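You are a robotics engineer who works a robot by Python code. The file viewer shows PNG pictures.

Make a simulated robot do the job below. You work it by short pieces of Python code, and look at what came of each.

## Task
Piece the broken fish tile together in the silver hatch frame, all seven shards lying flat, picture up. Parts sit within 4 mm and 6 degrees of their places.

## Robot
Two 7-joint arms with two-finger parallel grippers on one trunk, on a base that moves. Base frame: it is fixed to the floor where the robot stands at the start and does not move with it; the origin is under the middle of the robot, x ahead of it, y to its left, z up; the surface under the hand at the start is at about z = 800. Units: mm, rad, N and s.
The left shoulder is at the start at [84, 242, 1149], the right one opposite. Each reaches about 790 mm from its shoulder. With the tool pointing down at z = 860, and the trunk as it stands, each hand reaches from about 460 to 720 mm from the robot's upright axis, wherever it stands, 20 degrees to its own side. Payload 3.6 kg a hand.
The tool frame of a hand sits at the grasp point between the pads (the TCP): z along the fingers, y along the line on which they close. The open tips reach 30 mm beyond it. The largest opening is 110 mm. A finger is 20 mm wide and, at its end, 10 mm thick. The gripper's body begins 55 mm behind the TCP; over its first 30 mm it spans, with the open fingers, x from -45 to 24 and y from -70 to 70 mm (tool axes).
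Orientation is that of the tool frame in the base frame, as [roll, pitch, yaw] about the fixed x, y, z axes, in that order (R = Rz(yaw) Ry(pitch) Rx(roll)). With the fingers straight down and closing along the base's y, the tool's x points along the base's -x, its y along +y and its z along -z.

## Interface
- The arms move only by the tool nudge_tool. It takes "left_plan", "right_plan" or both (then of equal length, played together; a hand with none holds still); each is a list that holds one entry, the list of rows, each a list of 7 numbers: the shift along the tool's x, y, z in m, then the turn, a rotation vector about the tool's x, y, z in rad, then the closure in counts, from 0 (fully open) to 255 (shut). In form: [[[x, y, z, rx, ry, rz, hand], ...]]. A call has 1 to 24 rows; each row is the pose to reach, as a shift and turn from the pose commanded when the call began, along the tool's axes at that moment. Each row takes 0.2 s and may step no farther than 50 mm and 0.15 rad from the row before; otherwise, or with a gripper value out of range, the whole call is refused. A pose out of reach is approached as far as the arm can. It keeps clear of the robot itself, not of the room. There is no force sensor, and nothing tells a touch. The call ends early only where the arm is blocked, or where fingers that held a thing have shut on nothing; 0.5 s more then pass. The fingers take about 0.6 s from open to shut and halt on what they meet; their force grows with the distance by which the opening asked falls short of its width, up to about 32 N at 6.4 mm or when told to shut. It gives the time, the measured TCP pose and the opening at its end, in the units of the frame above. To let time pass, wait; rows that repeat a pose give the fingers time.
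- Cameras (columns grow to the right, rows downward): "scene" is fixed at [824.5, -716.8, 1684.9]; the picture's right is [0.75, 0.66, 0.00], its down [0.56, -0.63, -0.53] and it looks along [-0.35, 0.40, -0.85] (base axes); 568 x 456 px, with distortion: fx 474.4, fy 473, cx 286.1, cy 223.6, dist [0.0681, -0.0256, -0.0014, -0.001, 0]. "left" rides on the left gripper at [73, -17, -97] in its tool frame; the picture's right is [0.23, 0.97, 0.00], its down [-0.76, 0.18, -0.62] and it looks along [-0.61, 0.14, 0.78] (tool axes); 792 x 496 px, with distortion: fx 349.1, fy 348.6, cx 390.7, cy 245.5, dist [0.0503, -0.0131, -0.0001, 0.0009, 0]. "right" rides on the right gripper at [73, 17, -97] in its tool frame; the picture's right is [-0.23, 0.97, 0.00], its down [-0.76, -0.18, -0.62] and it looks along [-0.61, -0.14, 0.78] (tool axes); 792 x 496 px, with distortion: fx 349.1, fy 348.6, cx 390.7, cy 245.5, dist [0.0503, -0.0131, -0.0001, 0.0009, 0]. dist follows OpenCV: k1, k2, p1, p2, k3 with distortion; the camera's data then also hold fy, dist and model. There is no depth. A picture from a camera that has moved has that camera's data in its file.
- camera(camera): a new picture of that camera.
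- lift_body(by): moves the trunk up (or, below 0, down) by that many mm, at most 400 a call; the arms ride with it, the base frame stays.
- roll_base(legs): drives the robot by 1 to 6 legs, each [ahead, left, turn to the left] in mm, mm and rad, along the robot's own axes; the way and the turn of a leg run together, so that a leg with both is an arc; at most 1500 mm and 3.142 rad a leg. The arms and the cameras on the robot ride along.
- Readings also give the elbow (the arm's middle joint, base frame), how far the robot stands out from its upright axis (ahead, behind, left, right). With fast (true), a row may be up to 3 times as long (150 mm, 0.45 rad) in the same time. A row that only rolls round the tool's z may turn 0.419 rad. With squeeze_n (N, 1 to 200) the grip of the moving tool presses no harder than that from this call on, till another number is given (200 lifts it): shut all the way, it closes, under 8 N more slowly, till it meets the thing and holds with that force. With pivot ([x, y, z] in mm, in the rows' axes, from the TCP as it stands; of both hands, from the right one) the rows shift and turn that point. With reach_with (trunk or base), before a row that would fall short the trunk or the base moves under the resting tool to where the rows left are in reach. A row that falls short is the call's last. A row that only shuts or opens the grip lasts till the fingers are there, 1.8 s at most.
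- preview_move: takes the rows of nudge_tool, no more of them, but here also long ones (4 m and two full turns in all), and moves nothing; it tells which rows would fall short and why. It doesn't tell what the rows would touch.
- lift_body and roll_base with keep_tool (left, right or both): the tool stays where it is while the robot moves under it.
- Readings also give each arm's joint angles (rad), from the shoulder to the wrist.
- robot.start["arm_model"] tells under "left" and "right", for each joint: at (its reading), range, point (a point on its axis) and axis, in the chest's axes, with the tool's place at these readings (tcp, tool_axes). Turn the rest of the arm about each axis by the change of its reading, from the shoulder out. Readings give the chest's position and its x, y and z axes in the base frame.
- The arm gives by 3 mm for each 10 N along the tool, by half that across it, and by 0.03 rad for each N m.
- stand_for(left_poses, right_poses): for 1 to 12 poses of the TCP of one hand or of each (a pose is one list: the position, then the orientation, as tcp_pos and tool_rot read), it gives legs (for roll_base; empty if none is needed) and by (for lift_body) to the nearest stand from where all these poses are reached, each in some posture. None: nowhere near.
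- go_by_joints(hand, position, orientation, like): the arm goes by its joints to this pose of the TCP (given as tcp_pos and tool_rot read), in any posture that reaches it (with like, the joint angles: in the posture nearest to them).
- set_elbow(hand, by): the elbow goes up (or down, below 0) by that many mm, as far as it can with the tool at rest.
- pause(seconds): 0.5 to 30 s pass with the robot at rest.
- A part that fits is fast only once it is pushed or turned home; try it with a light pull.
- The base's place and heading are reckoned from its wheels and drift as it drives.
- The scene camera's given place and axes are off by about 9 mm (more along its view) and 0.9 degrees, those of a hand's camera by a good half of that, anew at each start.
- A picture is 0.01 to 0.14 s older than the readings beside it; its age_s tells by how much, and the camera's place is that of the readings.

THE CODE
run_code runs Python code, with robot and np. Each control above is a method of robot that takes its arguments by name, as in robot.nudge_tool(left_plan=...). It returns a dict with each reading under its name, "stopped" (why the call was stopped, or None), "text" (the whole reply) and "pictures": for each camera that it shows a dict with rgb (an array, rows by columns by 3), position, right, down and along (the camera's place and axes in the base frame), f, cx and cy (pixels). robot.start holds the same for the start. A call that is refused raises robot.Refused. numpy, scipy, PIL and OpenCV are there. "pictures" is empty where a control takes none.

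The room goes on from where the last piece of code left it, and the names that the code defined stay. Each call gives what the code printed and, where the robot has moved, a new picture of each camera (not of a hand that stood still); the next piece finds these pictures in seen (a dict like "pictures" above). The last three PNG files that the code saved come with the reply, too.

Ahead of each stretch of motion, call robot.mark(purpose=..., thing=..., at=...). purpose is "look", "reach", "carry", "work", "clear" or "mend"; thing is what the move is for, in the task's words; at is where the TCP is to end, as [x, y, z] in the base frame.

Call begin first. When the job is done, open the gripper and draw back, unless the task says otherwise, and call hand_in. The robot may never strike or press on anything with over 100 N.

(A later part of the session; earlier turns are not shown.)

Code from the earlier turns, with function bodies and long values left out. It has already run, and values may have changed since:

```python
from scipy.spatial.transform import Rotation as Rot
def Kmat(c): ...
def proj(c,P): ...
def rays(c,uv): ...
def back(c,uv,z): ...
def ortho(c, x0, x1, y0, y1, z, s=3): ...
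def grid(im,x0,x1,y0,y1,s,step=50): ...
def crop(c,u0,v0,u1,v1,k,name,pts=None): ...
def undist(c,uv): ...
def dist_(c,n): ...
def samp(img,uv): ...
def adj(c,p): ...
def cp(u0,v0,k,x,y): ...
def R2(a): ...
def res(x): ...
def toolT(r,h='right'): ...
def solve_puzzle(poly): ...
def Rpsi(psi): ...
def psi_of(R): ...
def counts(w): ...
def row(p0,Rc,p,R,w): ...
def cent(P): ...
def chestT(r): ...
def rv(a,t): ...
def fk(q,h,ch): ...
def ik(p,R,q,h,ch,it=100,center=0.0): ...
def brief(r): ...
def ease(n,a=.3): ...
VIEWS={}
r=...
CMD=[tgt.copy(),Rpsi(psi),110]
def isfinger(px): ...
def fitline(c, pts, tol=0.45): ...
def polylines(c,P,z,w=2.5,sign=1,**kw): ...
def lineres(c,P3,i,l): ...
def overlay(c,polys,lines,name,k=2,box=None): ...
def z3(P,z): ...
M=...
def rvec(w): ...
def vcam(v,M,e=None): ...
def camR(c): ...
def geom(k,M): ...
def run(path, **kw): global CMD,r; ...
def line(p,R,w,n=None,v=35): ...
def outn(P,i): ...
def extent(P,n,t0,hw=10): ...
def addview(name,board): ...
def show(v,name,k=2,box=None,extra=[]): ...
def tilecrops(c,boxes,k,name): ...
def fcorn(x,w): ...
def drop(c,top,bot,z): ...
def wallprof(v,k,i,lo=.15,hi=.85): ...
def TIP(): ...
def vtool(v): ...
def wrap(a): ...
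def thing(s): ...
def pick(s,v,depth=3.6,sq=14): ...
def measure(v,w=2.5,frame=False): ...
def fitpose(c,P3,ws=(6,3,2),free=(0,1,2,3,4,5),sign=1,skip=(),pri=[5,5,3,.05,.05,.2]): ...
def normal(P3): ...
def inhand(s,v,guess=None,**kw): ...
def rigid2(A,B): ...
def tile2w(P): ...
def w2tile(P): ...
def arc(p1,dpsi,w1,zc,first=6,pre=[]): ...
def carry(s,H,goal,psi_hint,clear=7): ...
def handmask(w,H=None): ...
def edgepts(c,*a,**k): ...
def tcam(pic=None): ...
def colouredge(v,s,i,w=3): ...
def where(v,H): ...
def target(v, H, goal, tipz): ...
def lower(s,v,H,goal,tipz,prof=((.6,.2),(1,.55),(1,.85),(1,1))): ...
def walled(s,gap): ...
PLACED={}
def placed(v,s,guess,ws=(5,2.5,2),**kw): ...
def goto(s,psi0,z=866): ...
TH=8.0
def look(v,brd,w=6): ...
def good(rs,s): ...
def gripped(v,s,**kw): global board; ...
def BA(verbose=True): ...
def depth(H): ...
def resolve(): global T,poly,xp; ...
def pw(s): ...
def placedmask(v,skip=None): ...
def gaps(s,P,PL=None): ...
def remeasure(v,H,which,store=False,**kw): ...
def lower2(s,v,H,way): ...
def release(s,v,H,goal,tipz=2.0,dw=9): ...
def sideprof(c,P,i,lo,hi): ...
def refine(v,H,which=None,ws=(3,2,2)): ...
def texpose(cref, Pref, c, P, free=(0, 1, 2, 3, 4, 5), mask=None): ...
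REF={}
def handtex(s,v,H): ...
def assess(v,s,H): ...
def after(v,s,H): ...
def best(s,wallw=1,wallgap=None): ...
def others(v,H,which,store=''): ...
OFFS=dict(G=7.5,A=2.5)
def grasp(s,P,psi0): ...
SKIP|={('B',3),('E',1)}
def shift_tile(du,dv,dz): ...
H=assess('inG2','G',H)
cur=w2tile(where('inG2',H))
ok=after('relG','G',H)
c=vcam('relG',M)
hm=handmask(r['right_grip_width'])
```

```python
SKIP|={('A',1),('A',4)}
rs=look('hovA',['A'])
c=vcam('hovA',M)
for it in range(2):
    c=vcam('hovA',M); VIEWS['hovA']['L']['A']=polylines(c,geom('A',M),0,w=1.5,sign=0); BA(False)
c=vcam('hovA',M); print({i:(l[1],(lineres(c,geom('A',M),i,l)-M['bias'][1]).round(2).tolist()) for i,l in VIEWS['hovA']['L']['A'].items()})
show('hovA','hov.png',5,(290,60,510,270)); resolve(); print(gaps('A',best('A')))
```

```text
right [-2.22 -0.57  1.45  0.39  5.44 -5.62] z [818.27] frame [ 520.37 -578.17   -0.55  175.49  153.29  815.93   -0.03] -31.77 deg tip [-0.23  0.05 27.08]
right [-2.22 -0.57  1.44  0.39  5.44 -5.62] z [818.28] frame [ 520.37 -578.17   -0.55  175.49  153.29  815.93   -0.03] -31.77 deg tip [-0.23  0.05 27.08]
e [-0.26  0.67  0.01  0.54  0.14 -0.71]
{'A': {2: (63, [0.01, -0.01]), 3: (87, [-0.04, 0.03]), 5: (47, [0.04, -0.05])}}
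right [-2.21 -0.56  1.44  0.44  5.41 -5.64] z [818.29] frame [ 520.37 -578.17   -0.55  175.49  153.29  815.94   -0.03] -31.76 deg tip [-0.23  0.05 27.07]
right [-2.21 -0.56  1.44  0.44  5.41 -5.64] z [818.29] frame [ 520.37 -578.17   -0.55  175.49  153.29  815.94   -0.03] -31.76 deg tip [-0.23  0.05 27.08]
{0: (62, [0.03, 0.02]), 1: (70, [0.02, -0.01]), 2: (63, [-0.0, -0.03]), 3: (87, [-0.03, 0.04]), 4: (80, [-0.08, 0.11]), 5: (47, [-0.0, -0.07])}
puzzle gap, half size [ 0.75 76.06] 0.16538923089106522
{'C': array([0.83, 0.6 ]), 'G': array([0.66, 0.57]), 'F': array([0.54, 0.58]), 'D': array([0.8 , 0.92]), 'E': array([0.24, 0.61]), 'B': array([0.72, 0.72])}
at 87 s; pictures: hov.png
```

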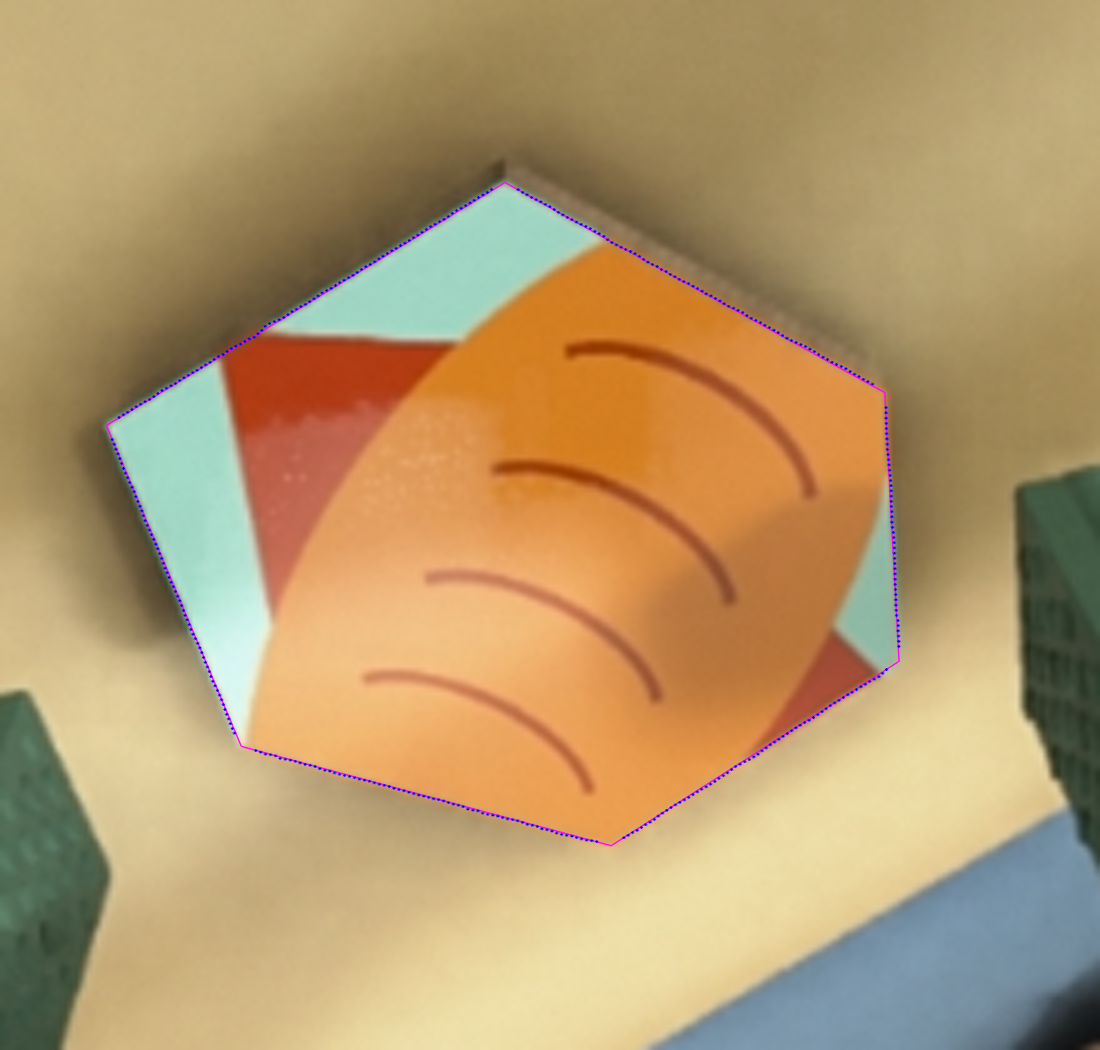

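```python
pick('A','hovA',depth=2.2)
```

```text
wedge 3.8 deg, overlap -10.334902352092627 11.46747188019367 wide side -1.0
shift [  1.01   0.04 -23.89] 0.007399903770459191 width 65.03820098003723
t 89.4 stop None tcp [ 602.6 -114.3  841.9] psi -49.48 tilt [-0.2   1.15] w 63.7 q [1.548, 0.103, -1.627, 1.025, 1.944, -1.677, 2.307] chest [84.2, -82.3, 1153.6] base [20.6, -83.7, -0.003]
  read-cmd [-0.04  0.77 -0.21] [1.15 0.2  0.16] []
at 89 s; pictures: scene, right
```

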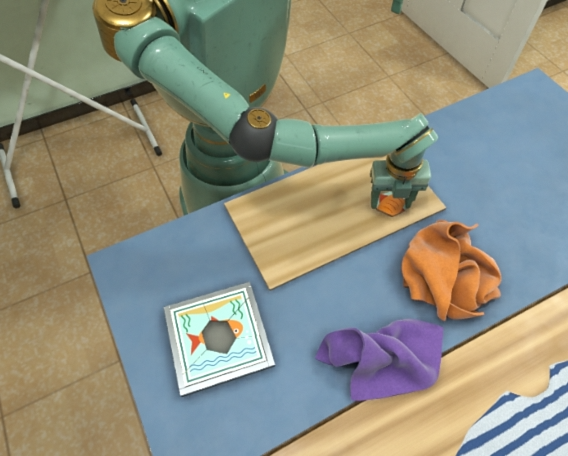

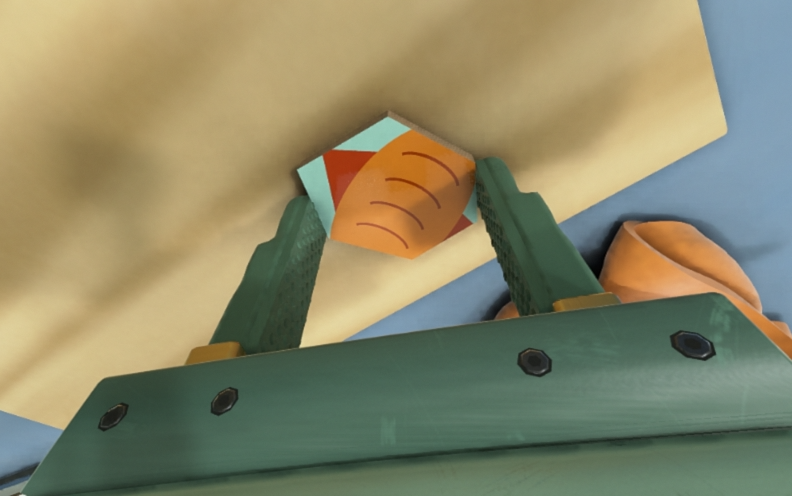

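```python
board=[]; addview('gripA',[]); REF['A']=(vcam('hovA',M),geom('A',M))
H,L=inhand('A','gripA',sign=0,pri=[5,5,1,.004,.004,.2]); H=handtex('A','gripA',H)
overlay(tcam(),[H],list(L.values()),'o.png',4,(250,60,560,310))
TOP=3.5
GA=best('A'); aF=outn(GA,2); print(aF)
def kabsch(A,B):
    R=Rot.align_vectors(B-B.mean(0),A-A.mean(0))[0].as_matrix(); return B.mean(0)-R@A.mean(0),R
def wantA(fwd,dip,tau):
    # top outline (base frame): lower front edge shifted by fwd toward F and dip under the tops, back raised by tau
    P=tile2w(GA+aF*fwd); z0=M['fr'][5]+TOP-dip; o=np.r_[(P[2]+P[3])/2,z0]; a=np.r_[outn(P,2),0]
    return (z3(P,z0+TH)-o)@rvec(np.cross([0,0,1],a)*np.radians(tau)).T+o
def report(W,p,R,w):
    Bt=W-normal(W)*TH; print('  under side over the tops',Bt[:,2]-M['fr'][5]-TOP,'gaps',{k:v.round(2).tolist() for k,v in gaps('A',w2tile(Bt)).items()})
    t=TIP()+[0,0,2.1]; print('  fingers over the tops',[round(min((p+R@(t+[x,sy*(w/2+y),0]))[2] for x in(-10,10) for y in(0,10))-M['fr'][5]-TOP,2) for sy in(-1,1)])
for a in[(-3,-3,5),(-3,1.6,5),(1.4,1.6,5),(1.4,2.4,2),(.8,3.2,0)]:
    W=wantA(*a); p,R=kabsch(H,W); print(a,p,np.degrees(psi_of(R))); report(W,p,R,r['right_grip_width'])
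```

```text
in hand: depth 2.33 tilt deg [-0.25  0.17] moved [-0.12  1.09 -0.53] {0: (69, [0.18, 0.03]), 1: (79, [-0.05, -0.08]), 2: (25, [0.16, -0.03]), 3: (98, [-0.02, -0.04]), 4: (92, [0.04, 0.09]), 5: (18, [-0.26, -0.07])}
  texture fit: left 0.15 of 0.43
  by texture: depth 2.56 tilt [-0.06  0.27]
[0.71 0.71]
(-3, -3, 5) [ 524.08 -578.08  857.65] 101.57356347446255
  under side over the tops [8.52 5.83 3.   3.   6.32 8.67] gaps {'C': [-0.3, -0.58], 'G': [2.21, 2.19], 'F': [3.54, 3.58], 'D': [1.61, 1.69], 'E': [-1.66, -1.23], 'B': [-2.02, -2.04]}
  fingers over the tops [np.float64(5.65), np.float64(11.73)]
(-3, 1.6, 5) [ 524.08 -578.08  853.05] 101.57356347446255
  under side over the tops [ 3.92  1.23 -1.6  -1.6   1.72  4.07] gaps {'C': [-0.3, -0.58], 'G': [2.21, 2.19], 'F': [3.54, 3.58], 'D': [1.61, 1.69], 'E': [-1.66, -1.23], 'B': [-2.02, -2.04]}
  fingers over the tops [np.float64(1.05), np.float64(7.13)]
(1.4, 1.6, 5) [ 528.36 -577.07  853.05] 101.57356347446256
  under side over the tops [ 3.92  1.23 -1.6  -1.6   1.72  4.07] gaps {'C': [1.51, 1.22], 'G': [-0.17, -0.19], 'F': [-0.86, -0.82], 'D': [0.42, 0.5], 'E': [1.27, 1.7], 'B': [2.37, 2.35]}
  fingers over the tops [np.float64(1.05), np.float64(7.13)]
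(1.4, 2.4, 2) [ 526.61 -577.49  850.67] 101.56501459981651
  under side over the tops [-0.19 -1.27 -2.4  -2.4  -1.07 -0.13] gaps {'C': [1.42, 1.18], 'G': [-0.11, -0.19], 'F': [-0.86, -0.82], 'D': [0.42, 0.54], 'E': [1.19, 1.56], 'B': [2.16, 2.15]}
  fingers over the tops [np.float64(0.78), np.float64(3.01)]
(0.8, 3.2, 0) [ 524.9  -577.89  848.76] 101.56193950079945
  under side over the tops [-3.2 -3.2 -3.2 -3.2 -3.2 -3.2] gaps {'C': [1.16, 0.93], 'G': [0.22, 0.14], 'F': [-0.26, -0.22], 'D': [0.59, 0.7], 'E': [0.77, 1.14], 'B': [1.52, 1.51]}
  fingers over the tops [np.float64(0.28), np.float64(-0.07)]
at 89 s; pictures: o.png
```

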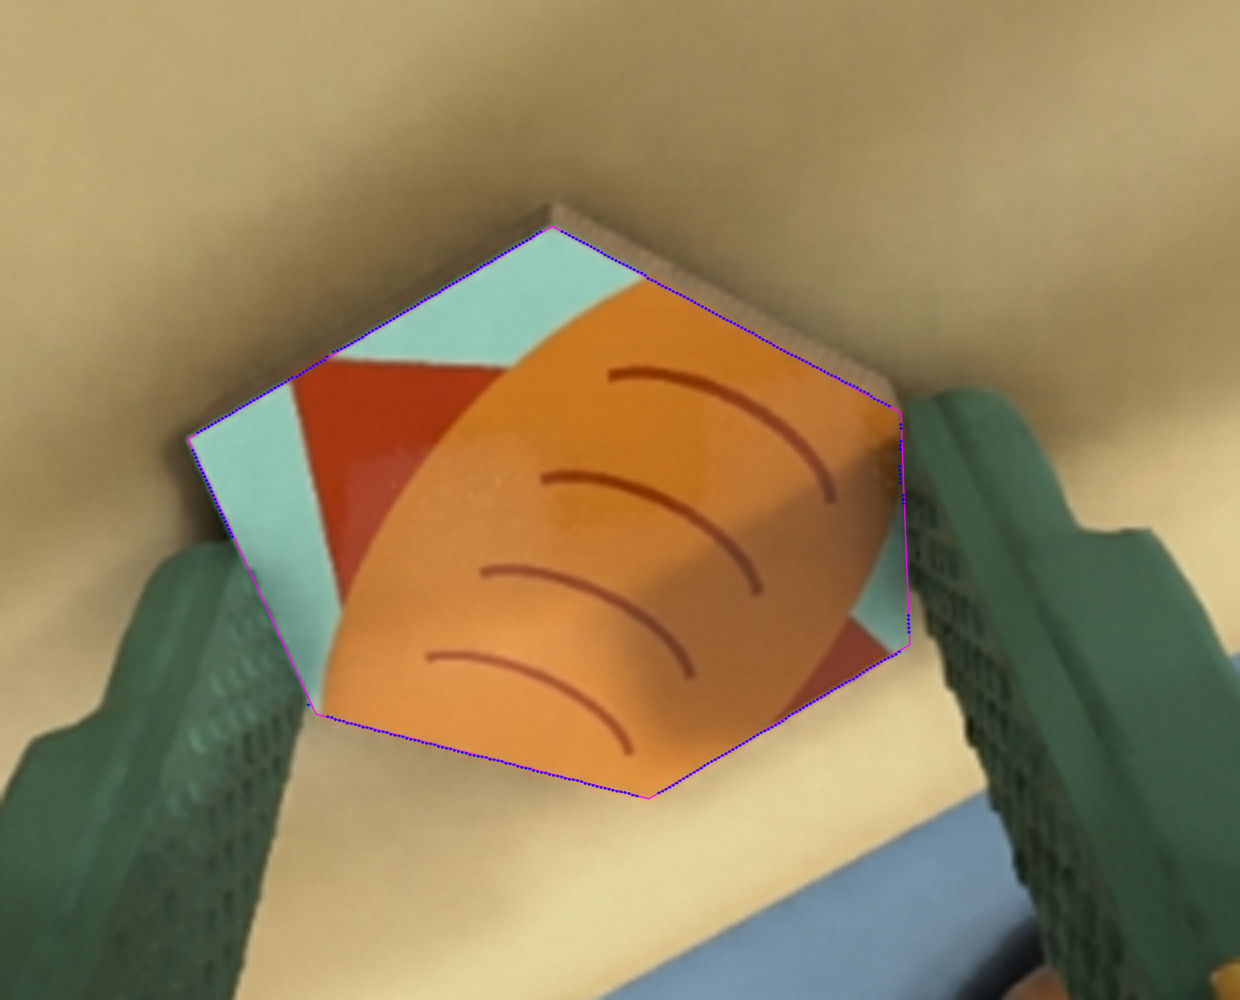

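```python
p,R=kabsch(H,wantA(-3.5,-3,5)); zt=-R[:,2]; tv=np.cross([0,0,1],zt); tv*=np.arcsin(np.linalg.norm(tv))/np.linalg.norm(tv)
dpsi=psi_of(rvec(-tv)@R)-psi_of(CMD[1]); print(np.degrees(dpsi))
path=arc(p,dpsi,0,887); n=len(path); ss=np.r_[0,0,0,ease(n-3)]
path=[(q[0],rvec(tv*s)@q[1],0) for q,s in zip(path,ss)]
pv=robot.preview_move(right_plan=[[row(CMD[0],CMD[1],*q) for q in path]])['text']; print(pv,n)
if 'every row' in pv:
    robot.mark(purpose='carry',thing=thing('A')+', into the silver hatch frame',at=[524.9,-577.9,848.8]); run(path)
```

```text
151.0544296280689
every row is in reach 24
t 94.5 stop None tcp [ 523.9 -578.2  857.8] psi 101.28 tilt [-77.79 -26.69] w 63.7 q [1.213, 1.108, -1.108, 1.316, 1.957, -1.909, -0.988] chest [84.3, -82.5, 1153.6] base [20.6, -83.7, -0.003]
  read-cmd [ 0.31 -0.    0.15] [-7.03 -2.4  -5.19] []
at 95 s; pictures: scene, right
```

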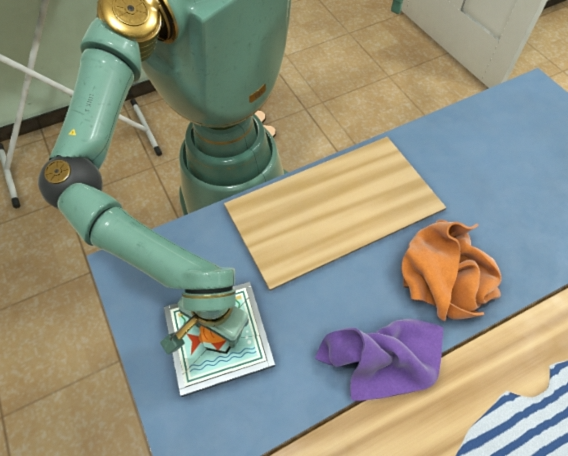

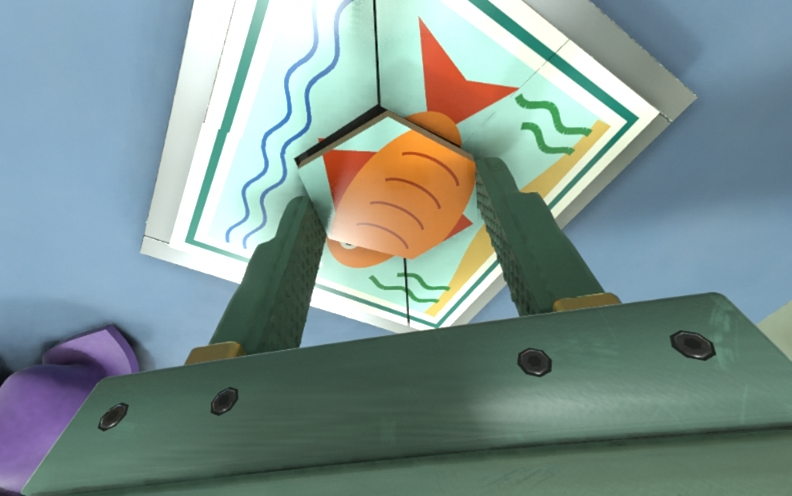

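```python
SKIP|={('F',0),('D',4)}
def assessA(v,H):
    H=assess(v,'A',H); p,R=vtool(v); report(H@R.T+p,p,R,r['right_grip_width']); return H
H=assessA('overA',H); others('overA',H,'BCDEFG')
```

```text
texture fit: left 0.19 of 0.43
  by texture: depth 2.57 tilt [-0.02  0.35]
refined e [-0.68  0.36  0.9   0.58 -1.06 -0.15] +- [0.24 0.2  0.14] rms 0.92 15
tile coords [[-32.38, -8.87], [-20.5, 22.74], [17.11, 30.76], [40.7, 6.92], [21.14, -27.31], [-15.11, -28.76]] bottom over rim [12.37  9.5   6.74  6.99 10.48 12.72] tips over rim 15.15
{'C': array([-0.04, -0.1 ]), 'G': array([1.79, 2.03]), 'F': array([2.74, 2.98]), 'D': array([1.14, 1.48]), 'E': array([-1.35, -0.68]), 'B': array([-1.33, -1.19])}
true-cmd [0.56 0.15 0.42] [-6.92 -0.46 -6.75]
  under side over the tops [8.9  6.03 3.27 3.52 7.02 9.25] gaps {'C': [-0.28, -0.34], 'G': [2.23, 2.46], 'F': [3.46, 3.7], 'D': [1.28, 1.62], 'E': [-1.86, -1.2], 'B': [-2.05, -1.9]}
  fingers over the tops [np.float64(5.97), np.float64(12.11)]
  texture fit: left 0.15 of 0.48
B [[-0.01, 0.03], [0.09, 0.03], [0.1, -0.04], [0.07, -0.07], [-0.01, -0.06]]
  texture fit: left 0.16 of 0.45
C [[0.27, -0.08], [0.27, -0.13], [0.16, -0.2], [0.1, -0.17], [0.08, -0.08]]
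  texture fit: left 0.17 of 0.46
D [[0.1, -0.14], [-0.02, -0.14], [-0.02, -0.11], [0.05, -0.07], [0.1, -0.09]]
  texture fit: left 0.11 of 0.44
E [[-0.06, -0.15], [-0.06, -0.02], [0.02, -0.04], [0.02, -0.1]]
  texture fit: left 0.14 of 0.50
F [[0.01, -0.09], [0.0, -0.05], [0.03, -0.01], [0.09, -0.02], [0.09, -0.09]]
  texture fit: left 0.11 of 0.47
G [[0.07, -0.11], [0.08, -0.12], [0.08, -0.12], [0.07, -0.13]]
at 95 s; pictures: o.png
```

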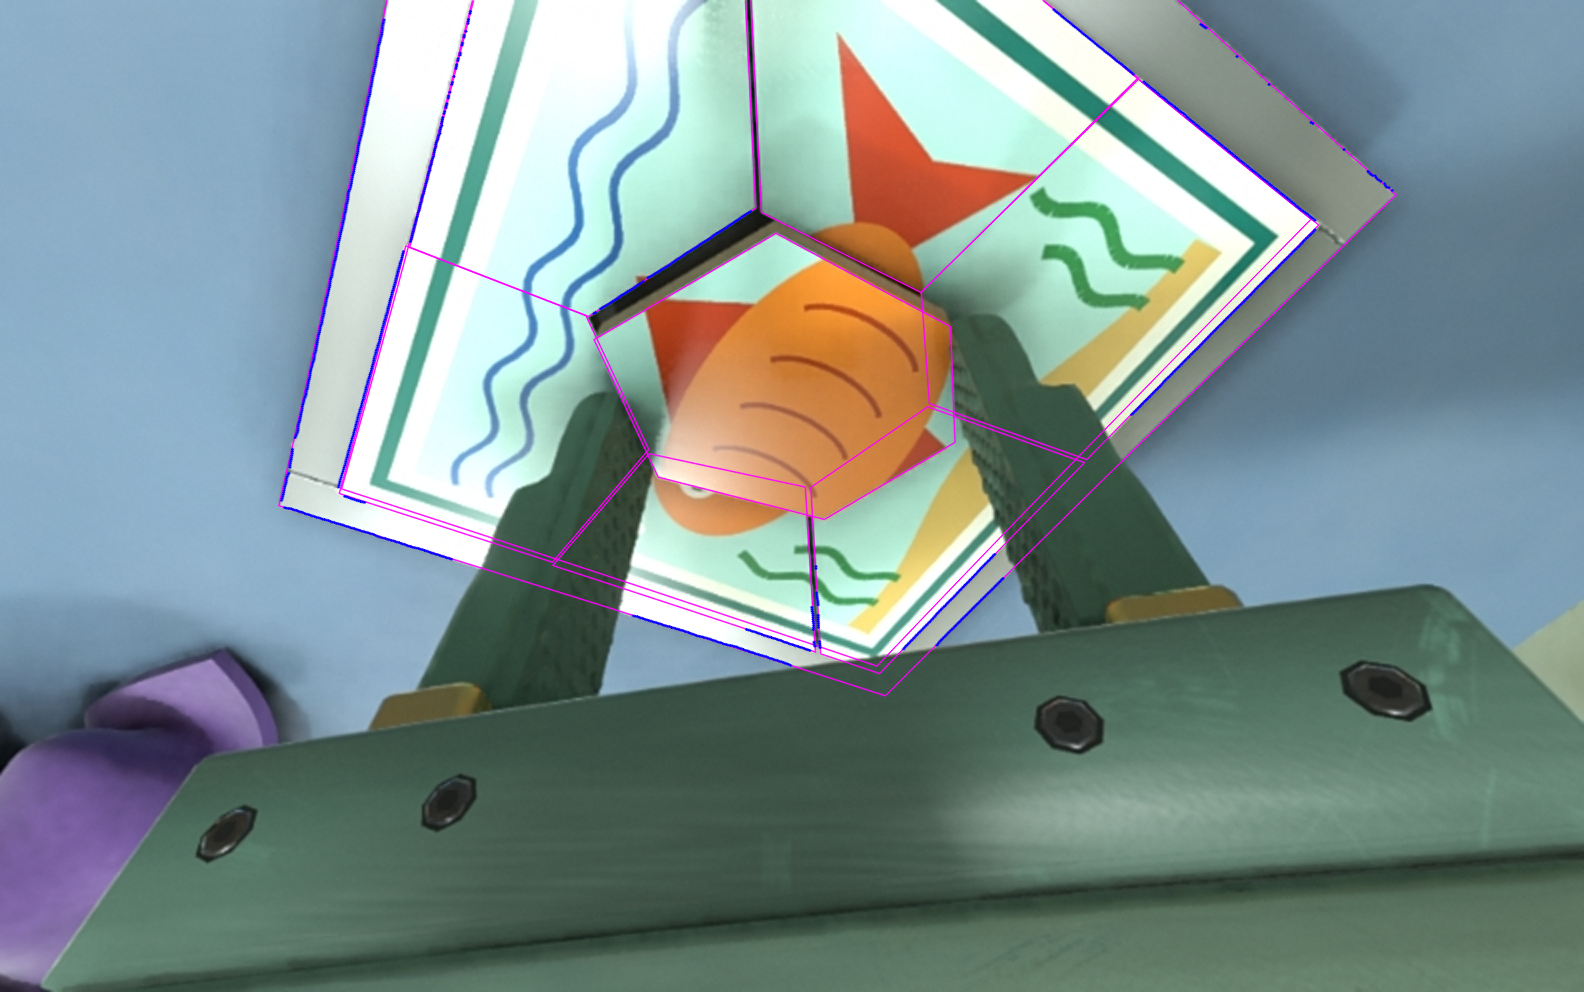

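```python
def moveA(v,H,way,k=.5):
    p,R=vtool(v); cm=VIEWS[v]['cmd']; t=TIP(); dt=(p+R@t)-(cm[0]+cm[1]@t); dr=Rot.from_matrix(R@cm[1].T).as_rotvec(); path=[]
    for a in way:
        q,Rq=kabsch(H,wantA(*a)); Rc=rvec(-k*dr)@Rq; path.append((q+Rq@t-dt-Rc@t,Rc,0))
    robot.mark(purpose='carry',thing=thing('A')+', into the silver hatch frame',at=path[-1][0].tolist()); run(path)
moveA('overA',H,[(-3,-1.2,5),(-2.8,1.0,5),(-1.2,1.6,5),(1.1,1.7,4.7)])
```

```text
t 95.6 stop None tcp [ 527.2 -578.6  853.8] psi 101.73 tilt [-80.61 -12.67] w 63.7 q [1.208, 1.091, -1.101, 1.283, 1.953, -1.901, -1.021] chest [84.4, -82.3, 1153.5] base [20.6, -83.7, -0.003]
  read-cmd [-0.11 -1.3   1.43] [2.19 6.69 0.13] []
at 96 s; pictures: scene, right
```

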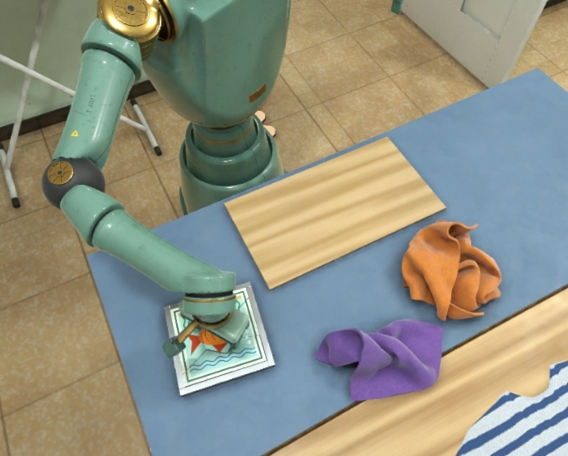

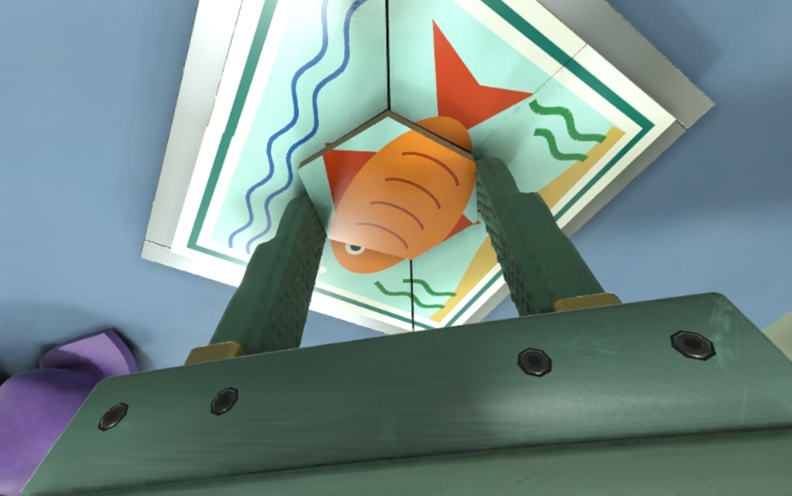

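```python
H=assessA('midA',H); others('midA',H,'BCDEFG')
```

```text
texture fit: left 0.18 of 0.43
  by texture: depth 2.58 tilt [-0.01  0.35]
refined e [-1.03 -0.17 -1.   -1.04 -1.36 -1.8 ] +- [0.25 0.21 0.15] rms 0.96 13
tile coords [[-29.52, -7.99], [-17.94, 23.75], [19.58, 32.13], [43.38, 8.5], [24.14, -25.94], [-12.08, -27.74]] bottom over rim [7.36 4.78 1.87 1.68 4.91 7.36] tips over rim 10.02
{'C': array([2.33, 1.94]), 'G': array([1.36, 1.22]), 'F': array([ 0.02, -0.03]), 'D': array([-0.43, -0.47]), 'E': array([-0.15,  0.17]), 'B': array([1.62, 1.53])}
true-cmd [-0.2  -1.49  0.58] [ 1.09  5.15 -0.59]
  under side over the tops [ 3.89  1.31 -1.6  -1.79  1.44  3.89] gaps {'C': [2.01, 1.62], 'G': [1.7, 1.56], 'F': [0.71, 0.66], 'D': [-0.2, -0.24], 'E': [-0.58, -0.26], 'B': [0.93, 0.84]}
  fingers over the tops [np.float64(1.05), np.float64(6.96)]
  texture fit: left 0.13 of 0.48
B [[0.04, 0.05], [0.15, 0.05], [0.16, -0.03], [0.12, -0.06], [0.04, -0.04]]
  texture fit: left 0.15 of 0.43
C [[0.2, -0.03], [0.2, -0.07], [0.12, -0.12], [0.07, -0.1], [0.06, -0.03]]
  texture fit: left 0.15 of 0.46
D [[0.25, -0.26], [-0.03, -0.26], [-0.03, -0.19], [0.13, -0.09], [0.24, -0.15]]
  texture fit: left 0.12 of 0.44
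E [[-0.09, -0.23], [-0.09, -0.0], [0.05, -0.03], [0.06, -0.14]]
  texture fit: left 0.12 of 0.50
F [[-0.01, -0.13], [-0.01, -0.08], [0.03, -0.04], [0.1, -0.05], [0.1, -0.13]]
  texture fit: left 0.10 of 0.47
G [[0.14, -0.13], [0.07, -0.12], [0.05, -0.05], [0.14, 0.01]]
at 96 s; pictures: o.png
```

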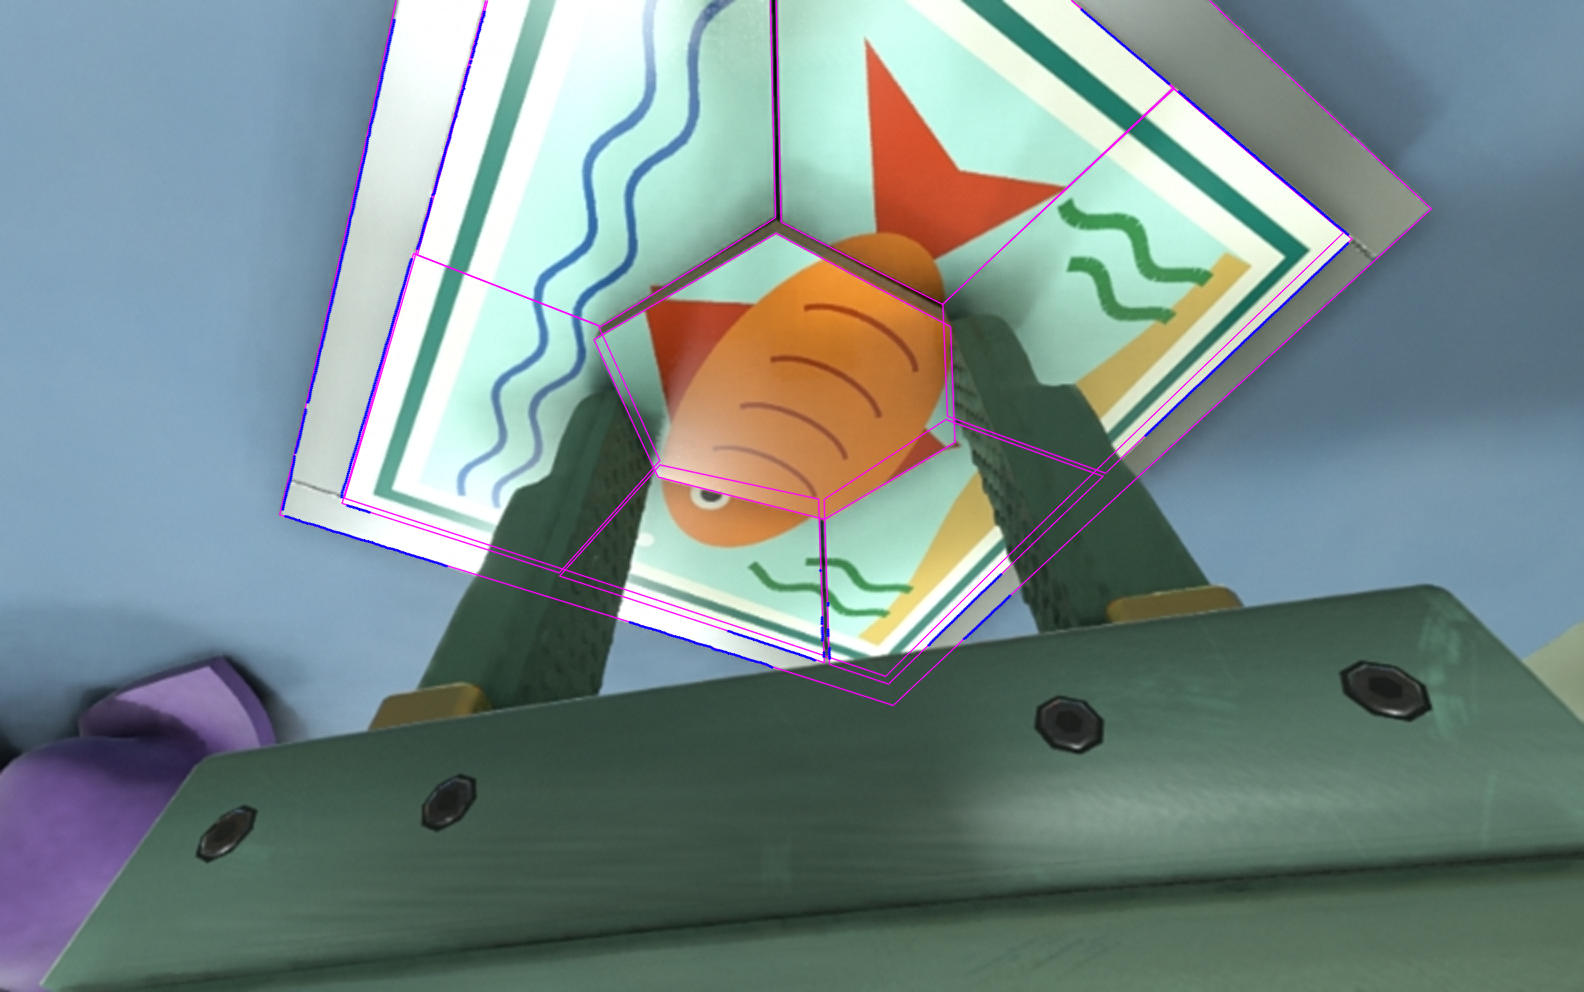

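```python
moveA('midA',H,[(1.0,1.7,4.6),(1.3,1.6,4.0),(1.3,1.5,3.3)])
```

```text
t 96.6 stop None tcp [ 527.9 -576.2  852. ] psi 101.73 tilt [-50.66 -14.6 ] w 63.7 q [1.189, 1.108, -1.093, 1.316, 1.93, -1.855, -1.026] chest [84.2, -82.4, 1153.6] base [20.6, -83.7, -0.003]
  read-cmd [ 0.4  -0.29  0.33] [-1.67  3.27  3.22] []
at 97 s; pictures: scene
```

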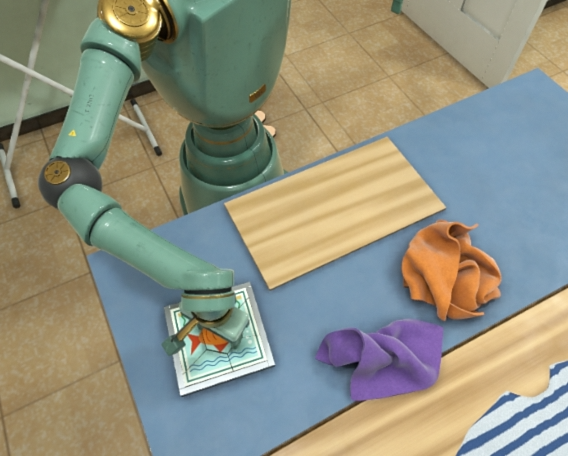

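```python
H=assessA('midA2',H); others('midA2',H,'BCDEFG')
```

```text
texture fit: left 0.18 of 0.43
  by texture: depth 2.59 tilt [0.01 0.35]
refined e [-0.43 -1.15  0.05 -2.89 -1.42 -1.11] +- [0.28 0.19 0.16] rms 1.15 13
tile coords [[-29.56, -6.27], [-17.86, 25.48], [19.73, 33.83], [43.49, 10.16], [24.12, -24.29], [-12.15, -26.05]] bottom over rim [5.27 3.46 1.66 1.78 4.01 5.47] tips over rim 8.97
{'C': array([1.68, 1.4 ]), 'G': array([-0.31, -0.41]), 'F': array([-1.29, -1.28]), 'D': array([0.29, 0.35]), 'E': array([1.5 , 1.86]), 'B': array([2.68, 2.64])}
true-cmd [-0.19 -1.41  0.28] [-2.44  1.67  0.82]
  under side over the tops [ 1.79 -0.03 -1.82 -1.7   0.52  1.98] gaps {'C': [1.52, 1.24], 'G': [-0.04, -0.13], 'F': [-0.83, -0.83], 'D': [0.38, 0.45], 'E': [1.17, 1.53], 'B': [2.22, 2.18]}
  fingers over the tops [np.float64(1.18), np.float64(4.95)]
  texture fit: left 0.13 of 0.48
B [[0.02, 0.09], [0.16, 0.09], [0.17, -0.01], [0.13, -0.05], [0.01, -0.03]]
  texture fit: left 0.15 of 0.43
C [[0.16, -0.04], [0.16, -0.07], [0.09, -0.12], [0.04, -0.1], [0.03, -0.04]]
  texture fit: left 0.15 of 0.46
D [[0.44, -0.42], [-0.17, -0.42], [-0.17, -0.27], [0.18, -0.05], [0.42, -0.19]]
  texture fit: left 0.12 of 0.44
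E [[-0.23, -0.33], [-0.23, -0.0], [-0.03, -0.05], [-0.02, -0.2]]
  texture fit: left 0.12 of 0.50
F [[-0.13, 1.16], [-0.14, 1.26], [-0.07, 1.34], [0.06, 1.31], [0.06, 1.16]]
  texture fit: left 0.10 of 0.47
G [[-0.07, 0.17], [-0.02, 0.16], [-0.02, 0.12], [-0.07, 0.09]]
at 97 s; pictures: o.png
```

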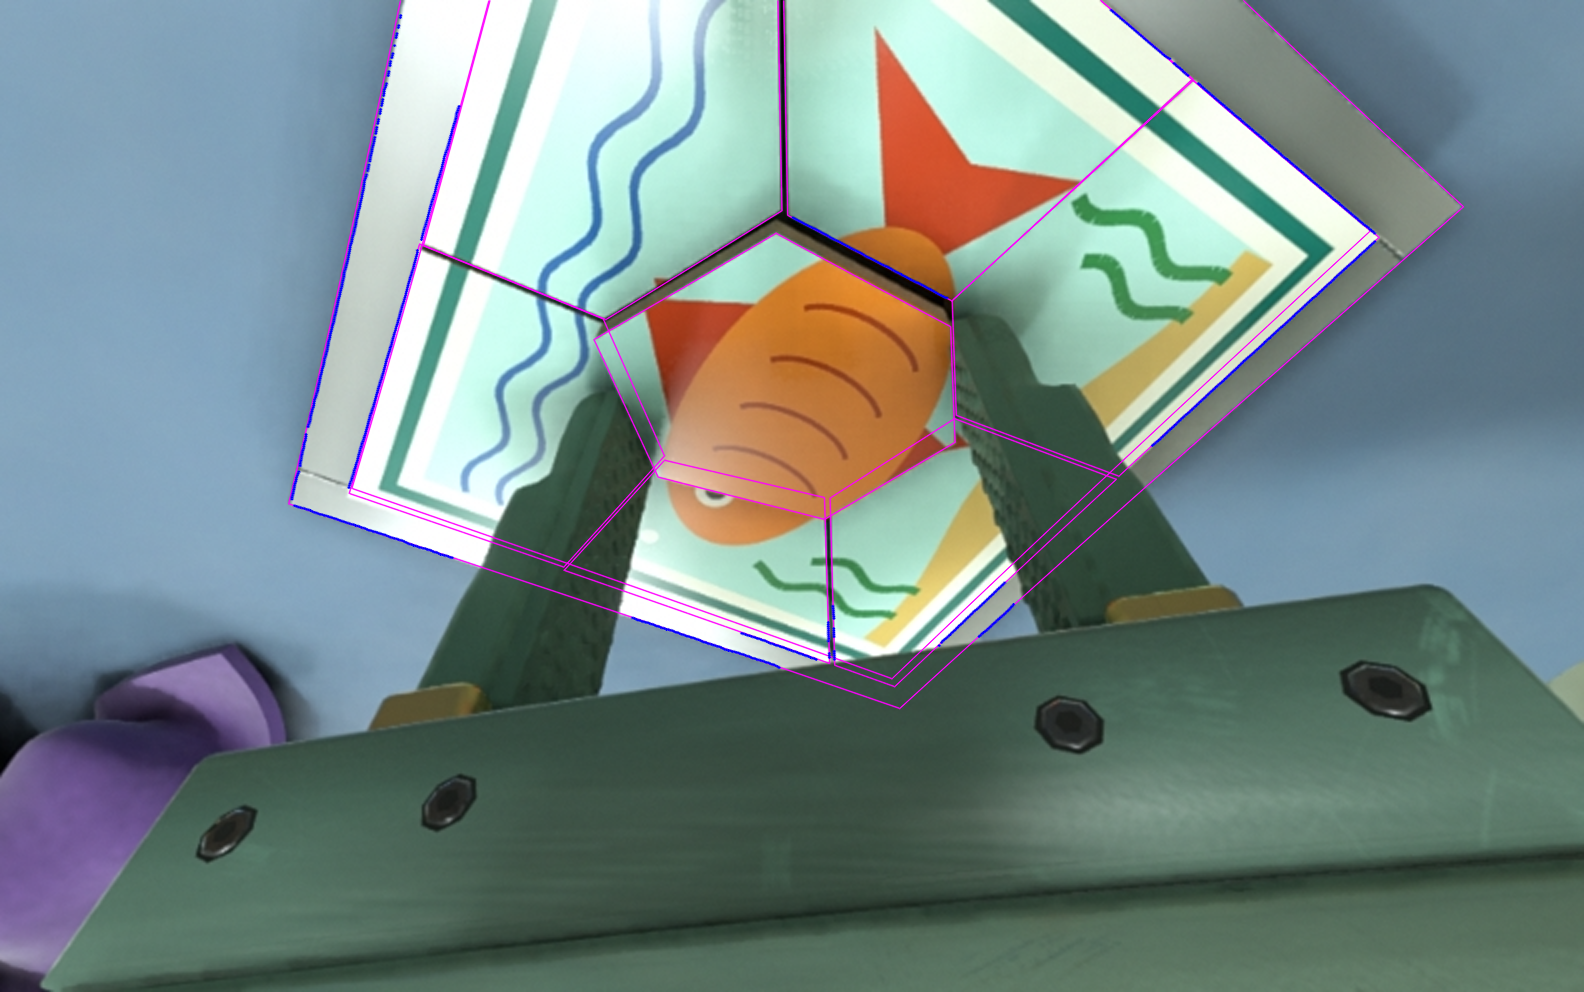

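```python
others('midA2',H,'FG',store='FG')
moveA('midA2',H,[(1.05,2.0,2.2),(.7,2.4,.9),(.4,2.8,0)])
```

```text
texture fit: left 0.12 of 0.50
F [[-0.13, 1.16], [-0.14, 1.26], [-0.07, 1.34], [0.06, 1.31], [0.06, 1.16]]
  texture fit: left 0.10 of 0.47
G [[-0.07, 0.17], [-0.02, 0.16], [-0.02, 0.12], [-0.07, 0.09]]
t 97.7 stop None tcp [ 525.7 -577.9  849. ] psi 101.73 tilt [8.41 1.75] w 63.7 q [1.143, 1.154, -1.068, 1.374, 1.894, -1.752, -1.065] chest [84.3, -82.5, 1153.6] base [20.7, -83.7, -0.003]
  read-cmd [ 0.98 -1.31  0.16] [-0.93 -1.65  3.9 ] []
at 98 s; pictures: scene, right
```

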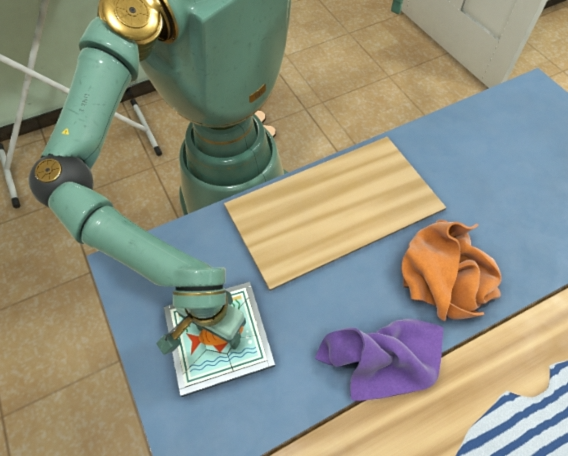

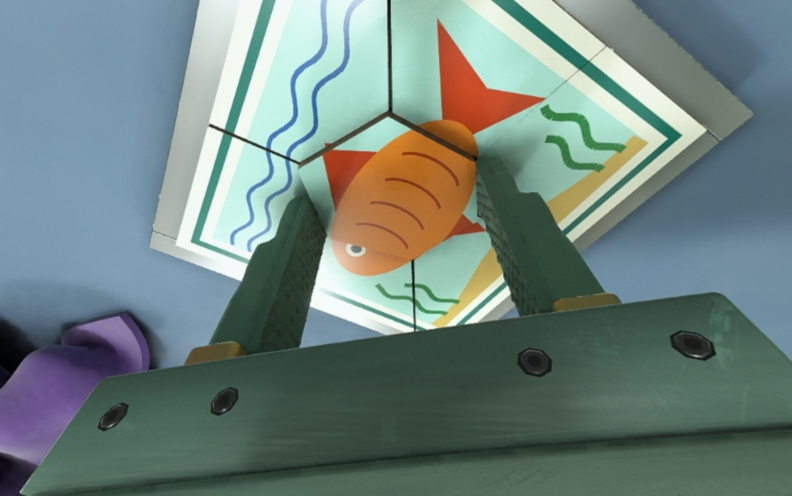

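```python
H=assessA('inA',H); others('inA',H,'BCDEFG')
```

```text
texture fit: left 0.16 of 0.43
  by texture: depth 2.59 tilt [0.04 0.33]
refined e [-0.84 -0.17  0.28  1.77 -2.68 -1.56] +- [0.28 0.2  0.16] rms 1.11 12
tile coords [[-30.22, -7.43], [-18.46, 24.35], [19.17, 32.71], [42.92, 9.02], [23.48, -25.46], [-12.83, -27.22]] bottom over rim [0.09 0.24 0.42 0.44 0.25 0.1 ] tips over rim 5.67
{'C': array([1.48, 1.24]), 'G': array([0.78, 0.73]), 'F': array([0.8 , 0.73]), 'D': array([0.23, 0.35]), 'E': array([0.36, 0.72]), 'B': array([1.4 , 1.38])}
true-cmd [-0.01 -1.82 -0.16] [-0.14 -3.87  0.68]
  under side over the tops [-3.41 -3.25 -3.08 -3.06 -3.25 -3.4 ] gaps {'C': [1.5, 1.26], 'G': [0.76, 0.71], 'F': [0.76, 0.69], 'D': [0.22, 0.33], 'E': [0.39, 0.75], 'B': [1.44, 1.43]}
  fingers over the tops [np.float64(0.41), np.float64(-0.39)]
  texture fit: left 0.13 of 0.48
B [[-0.11, 0.09], [0.08, 0.09], [0.1, -0.05], [0.04, -0.1], [-0.11, -0.07]]
  texture fit: left 0.14 of 0.43
C [[0.22, 0.02], [0.22, -0.04], [0.07, -0.15], [-0.03, -0.11], [-0.05, 0.02]]
  texture fit: left 0.14 of 0.46
D [[0.45, -0.44], [-0.23, -0.44], [-0.23, -0.28], [0.16, -0.04], [0.43, -0.19]]
  texture fit: left 0.12 of 0.44
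E [[-0.31, -0.36], [-0.31, -0.04], [-0.12, -0.08], [-0.11, -0.23]]
  texture fit: left 0.11 of 0.50
F [[0.01, -0.02], [0.01, -0.01], [0.02, 0.0], [0.03, -0.0], [0.03, -0.02]]
  texture fit: left 0.14 of 0.47
G [[-0.0, -0.01], [0.02, -0.02], [0.02, -0.04], [-0.0, -0.05]]
at 98 s; pictures: o.png
```

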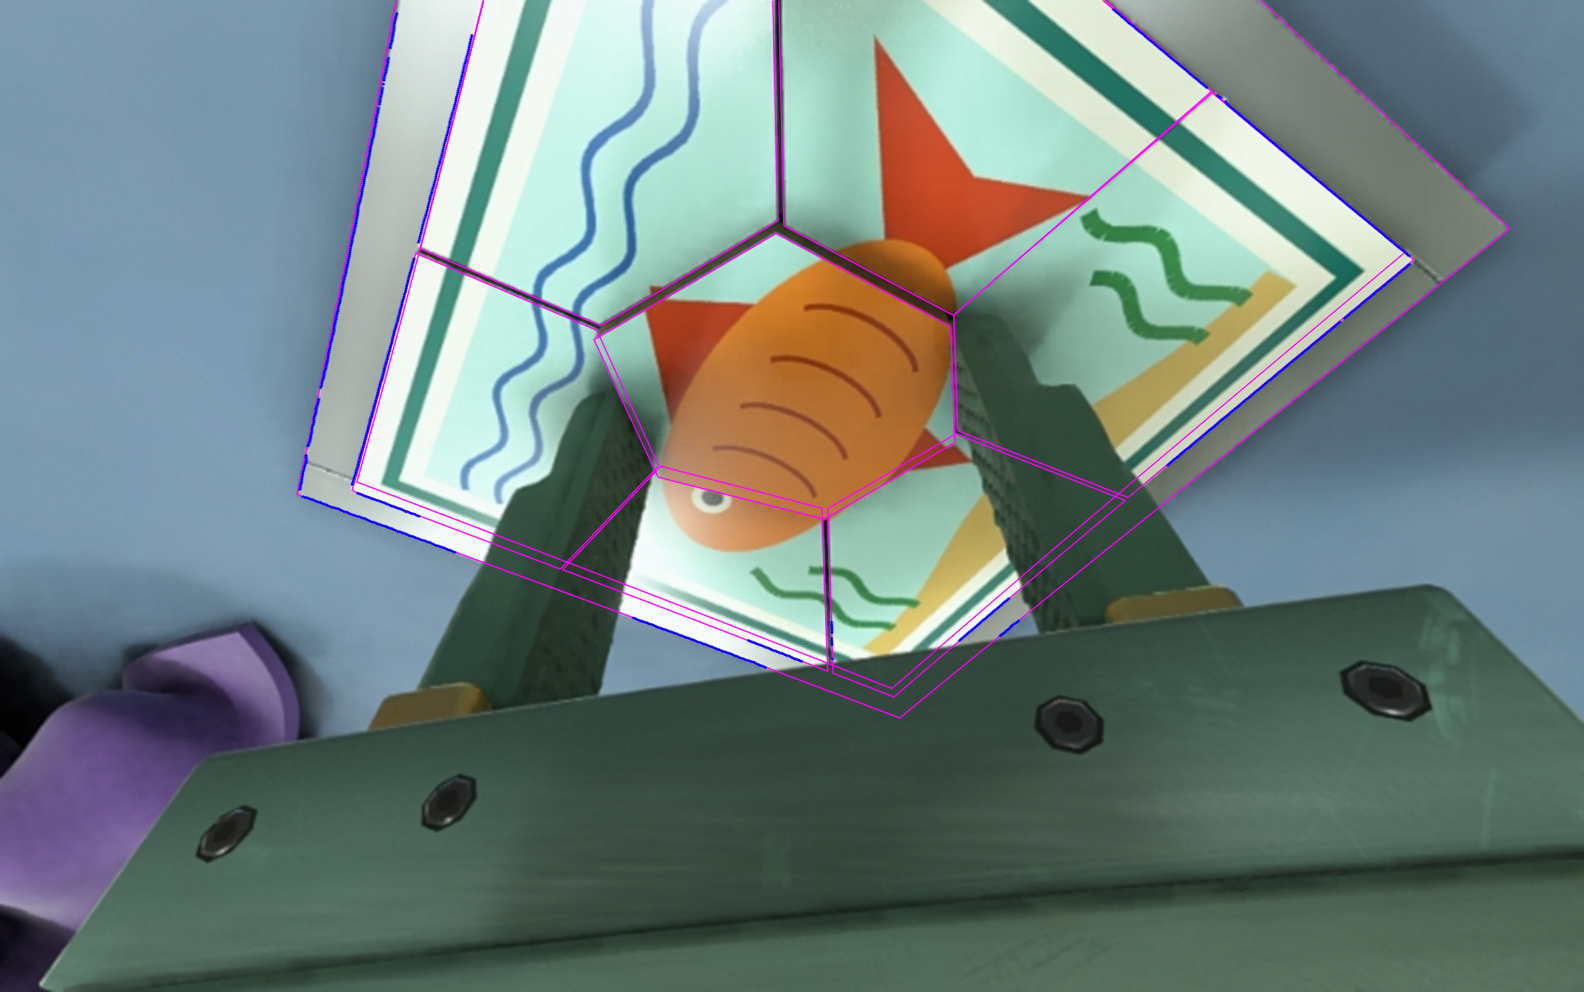

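```python
robot.mark(purpose='clear',thing=thing('A'),at=CMD[0].tolist())
run([(CMD[0],CMD[1],72)])
```

```text
t 98.4 stop None tcp [ 525.3 -577.7  849. ] psi 101.73 tilt [8.41 1.75] w 71.9 q [1.143, 1.154, -1.068, 1.374, 1.894, -1.752, -1.063] chest [84.2, -82.4, 1153.6] base [20.6, -83.7, -0.003]
  read-cmd [ 0.58 -1.11  0.16] [-0.93 -1.65  3.9 ] []
at 98 s; pictures: scene, right
```

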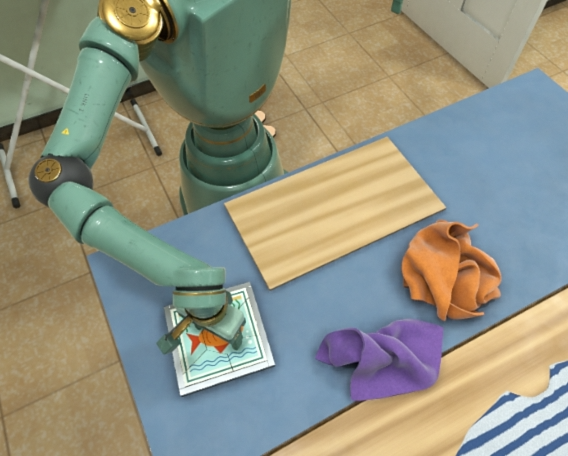

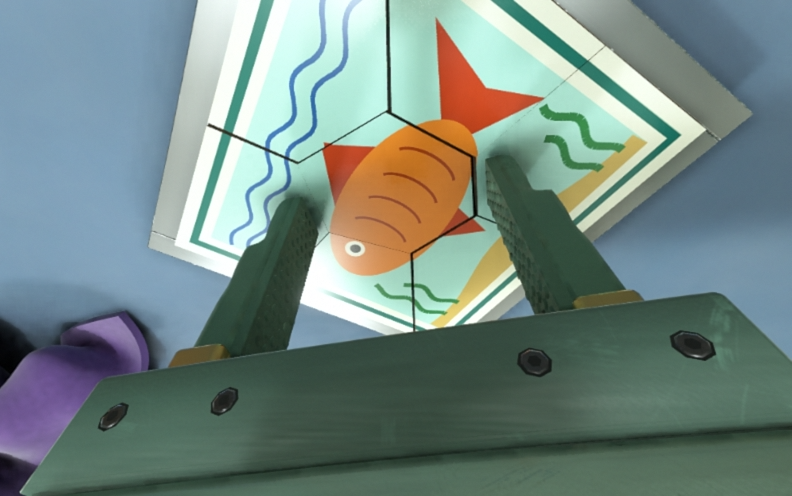

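```python
ok=after('relA','A',H)
if ok:
    tp=CMD[0]+[-35,25,150]; robot.mark(purpose='clear',thing='fish tile in the silver hatch frame',at=tp.tolist())
    s=ease(8); path=[(CMD[0]+(tp-CMD[0])*[a*a,a*a,a],CMD[1],72+38*a) for a in s]; run(path)
```

```text
refined e [-0.72 -0.2   0.2   2.   -2.52 -1.34] +- [0.23 0.19 0.15] rms 1.06 15
tips over rim 5.621935683353513
  texture fit: left 0.13 of 0.43
top over rim [3.13 3.22 3.22 3.13 3.03 3.05]
  texture fit: left 0.13 of 0.43
[[-29.84, -6.96], [-18.08, 24.82], [19.55, 33.18], [43.29, 9.49], [23.86, -24.99], [-12.45, -26.75]] {'C': array([1.67, 1.42]), 'G': array([0.41, 0.35]), 'F': array([0.2 , 0.12]), 'D': array([0.14, 0.24]), 'E': array([0.82, 1.17]), 'B': array([1.99, 1.98])}
t 100.5 stop None tcp [ 491.5 -552.8  998.2] psi 101.62 tilt [5.45 6.23] w 108.8 q [1.435, 1.295, -1.061, 1.648, 2.293, -2.218, -0.66] chest [84.3, -82.4, 1153.5] base [20.6, -83.7, -0.003]
  read-cmd [ 1.78 -1.21 -0.64] [3.57 1.31 1.9 ] []
at 100 s; pictures: scene, right, o.png
```

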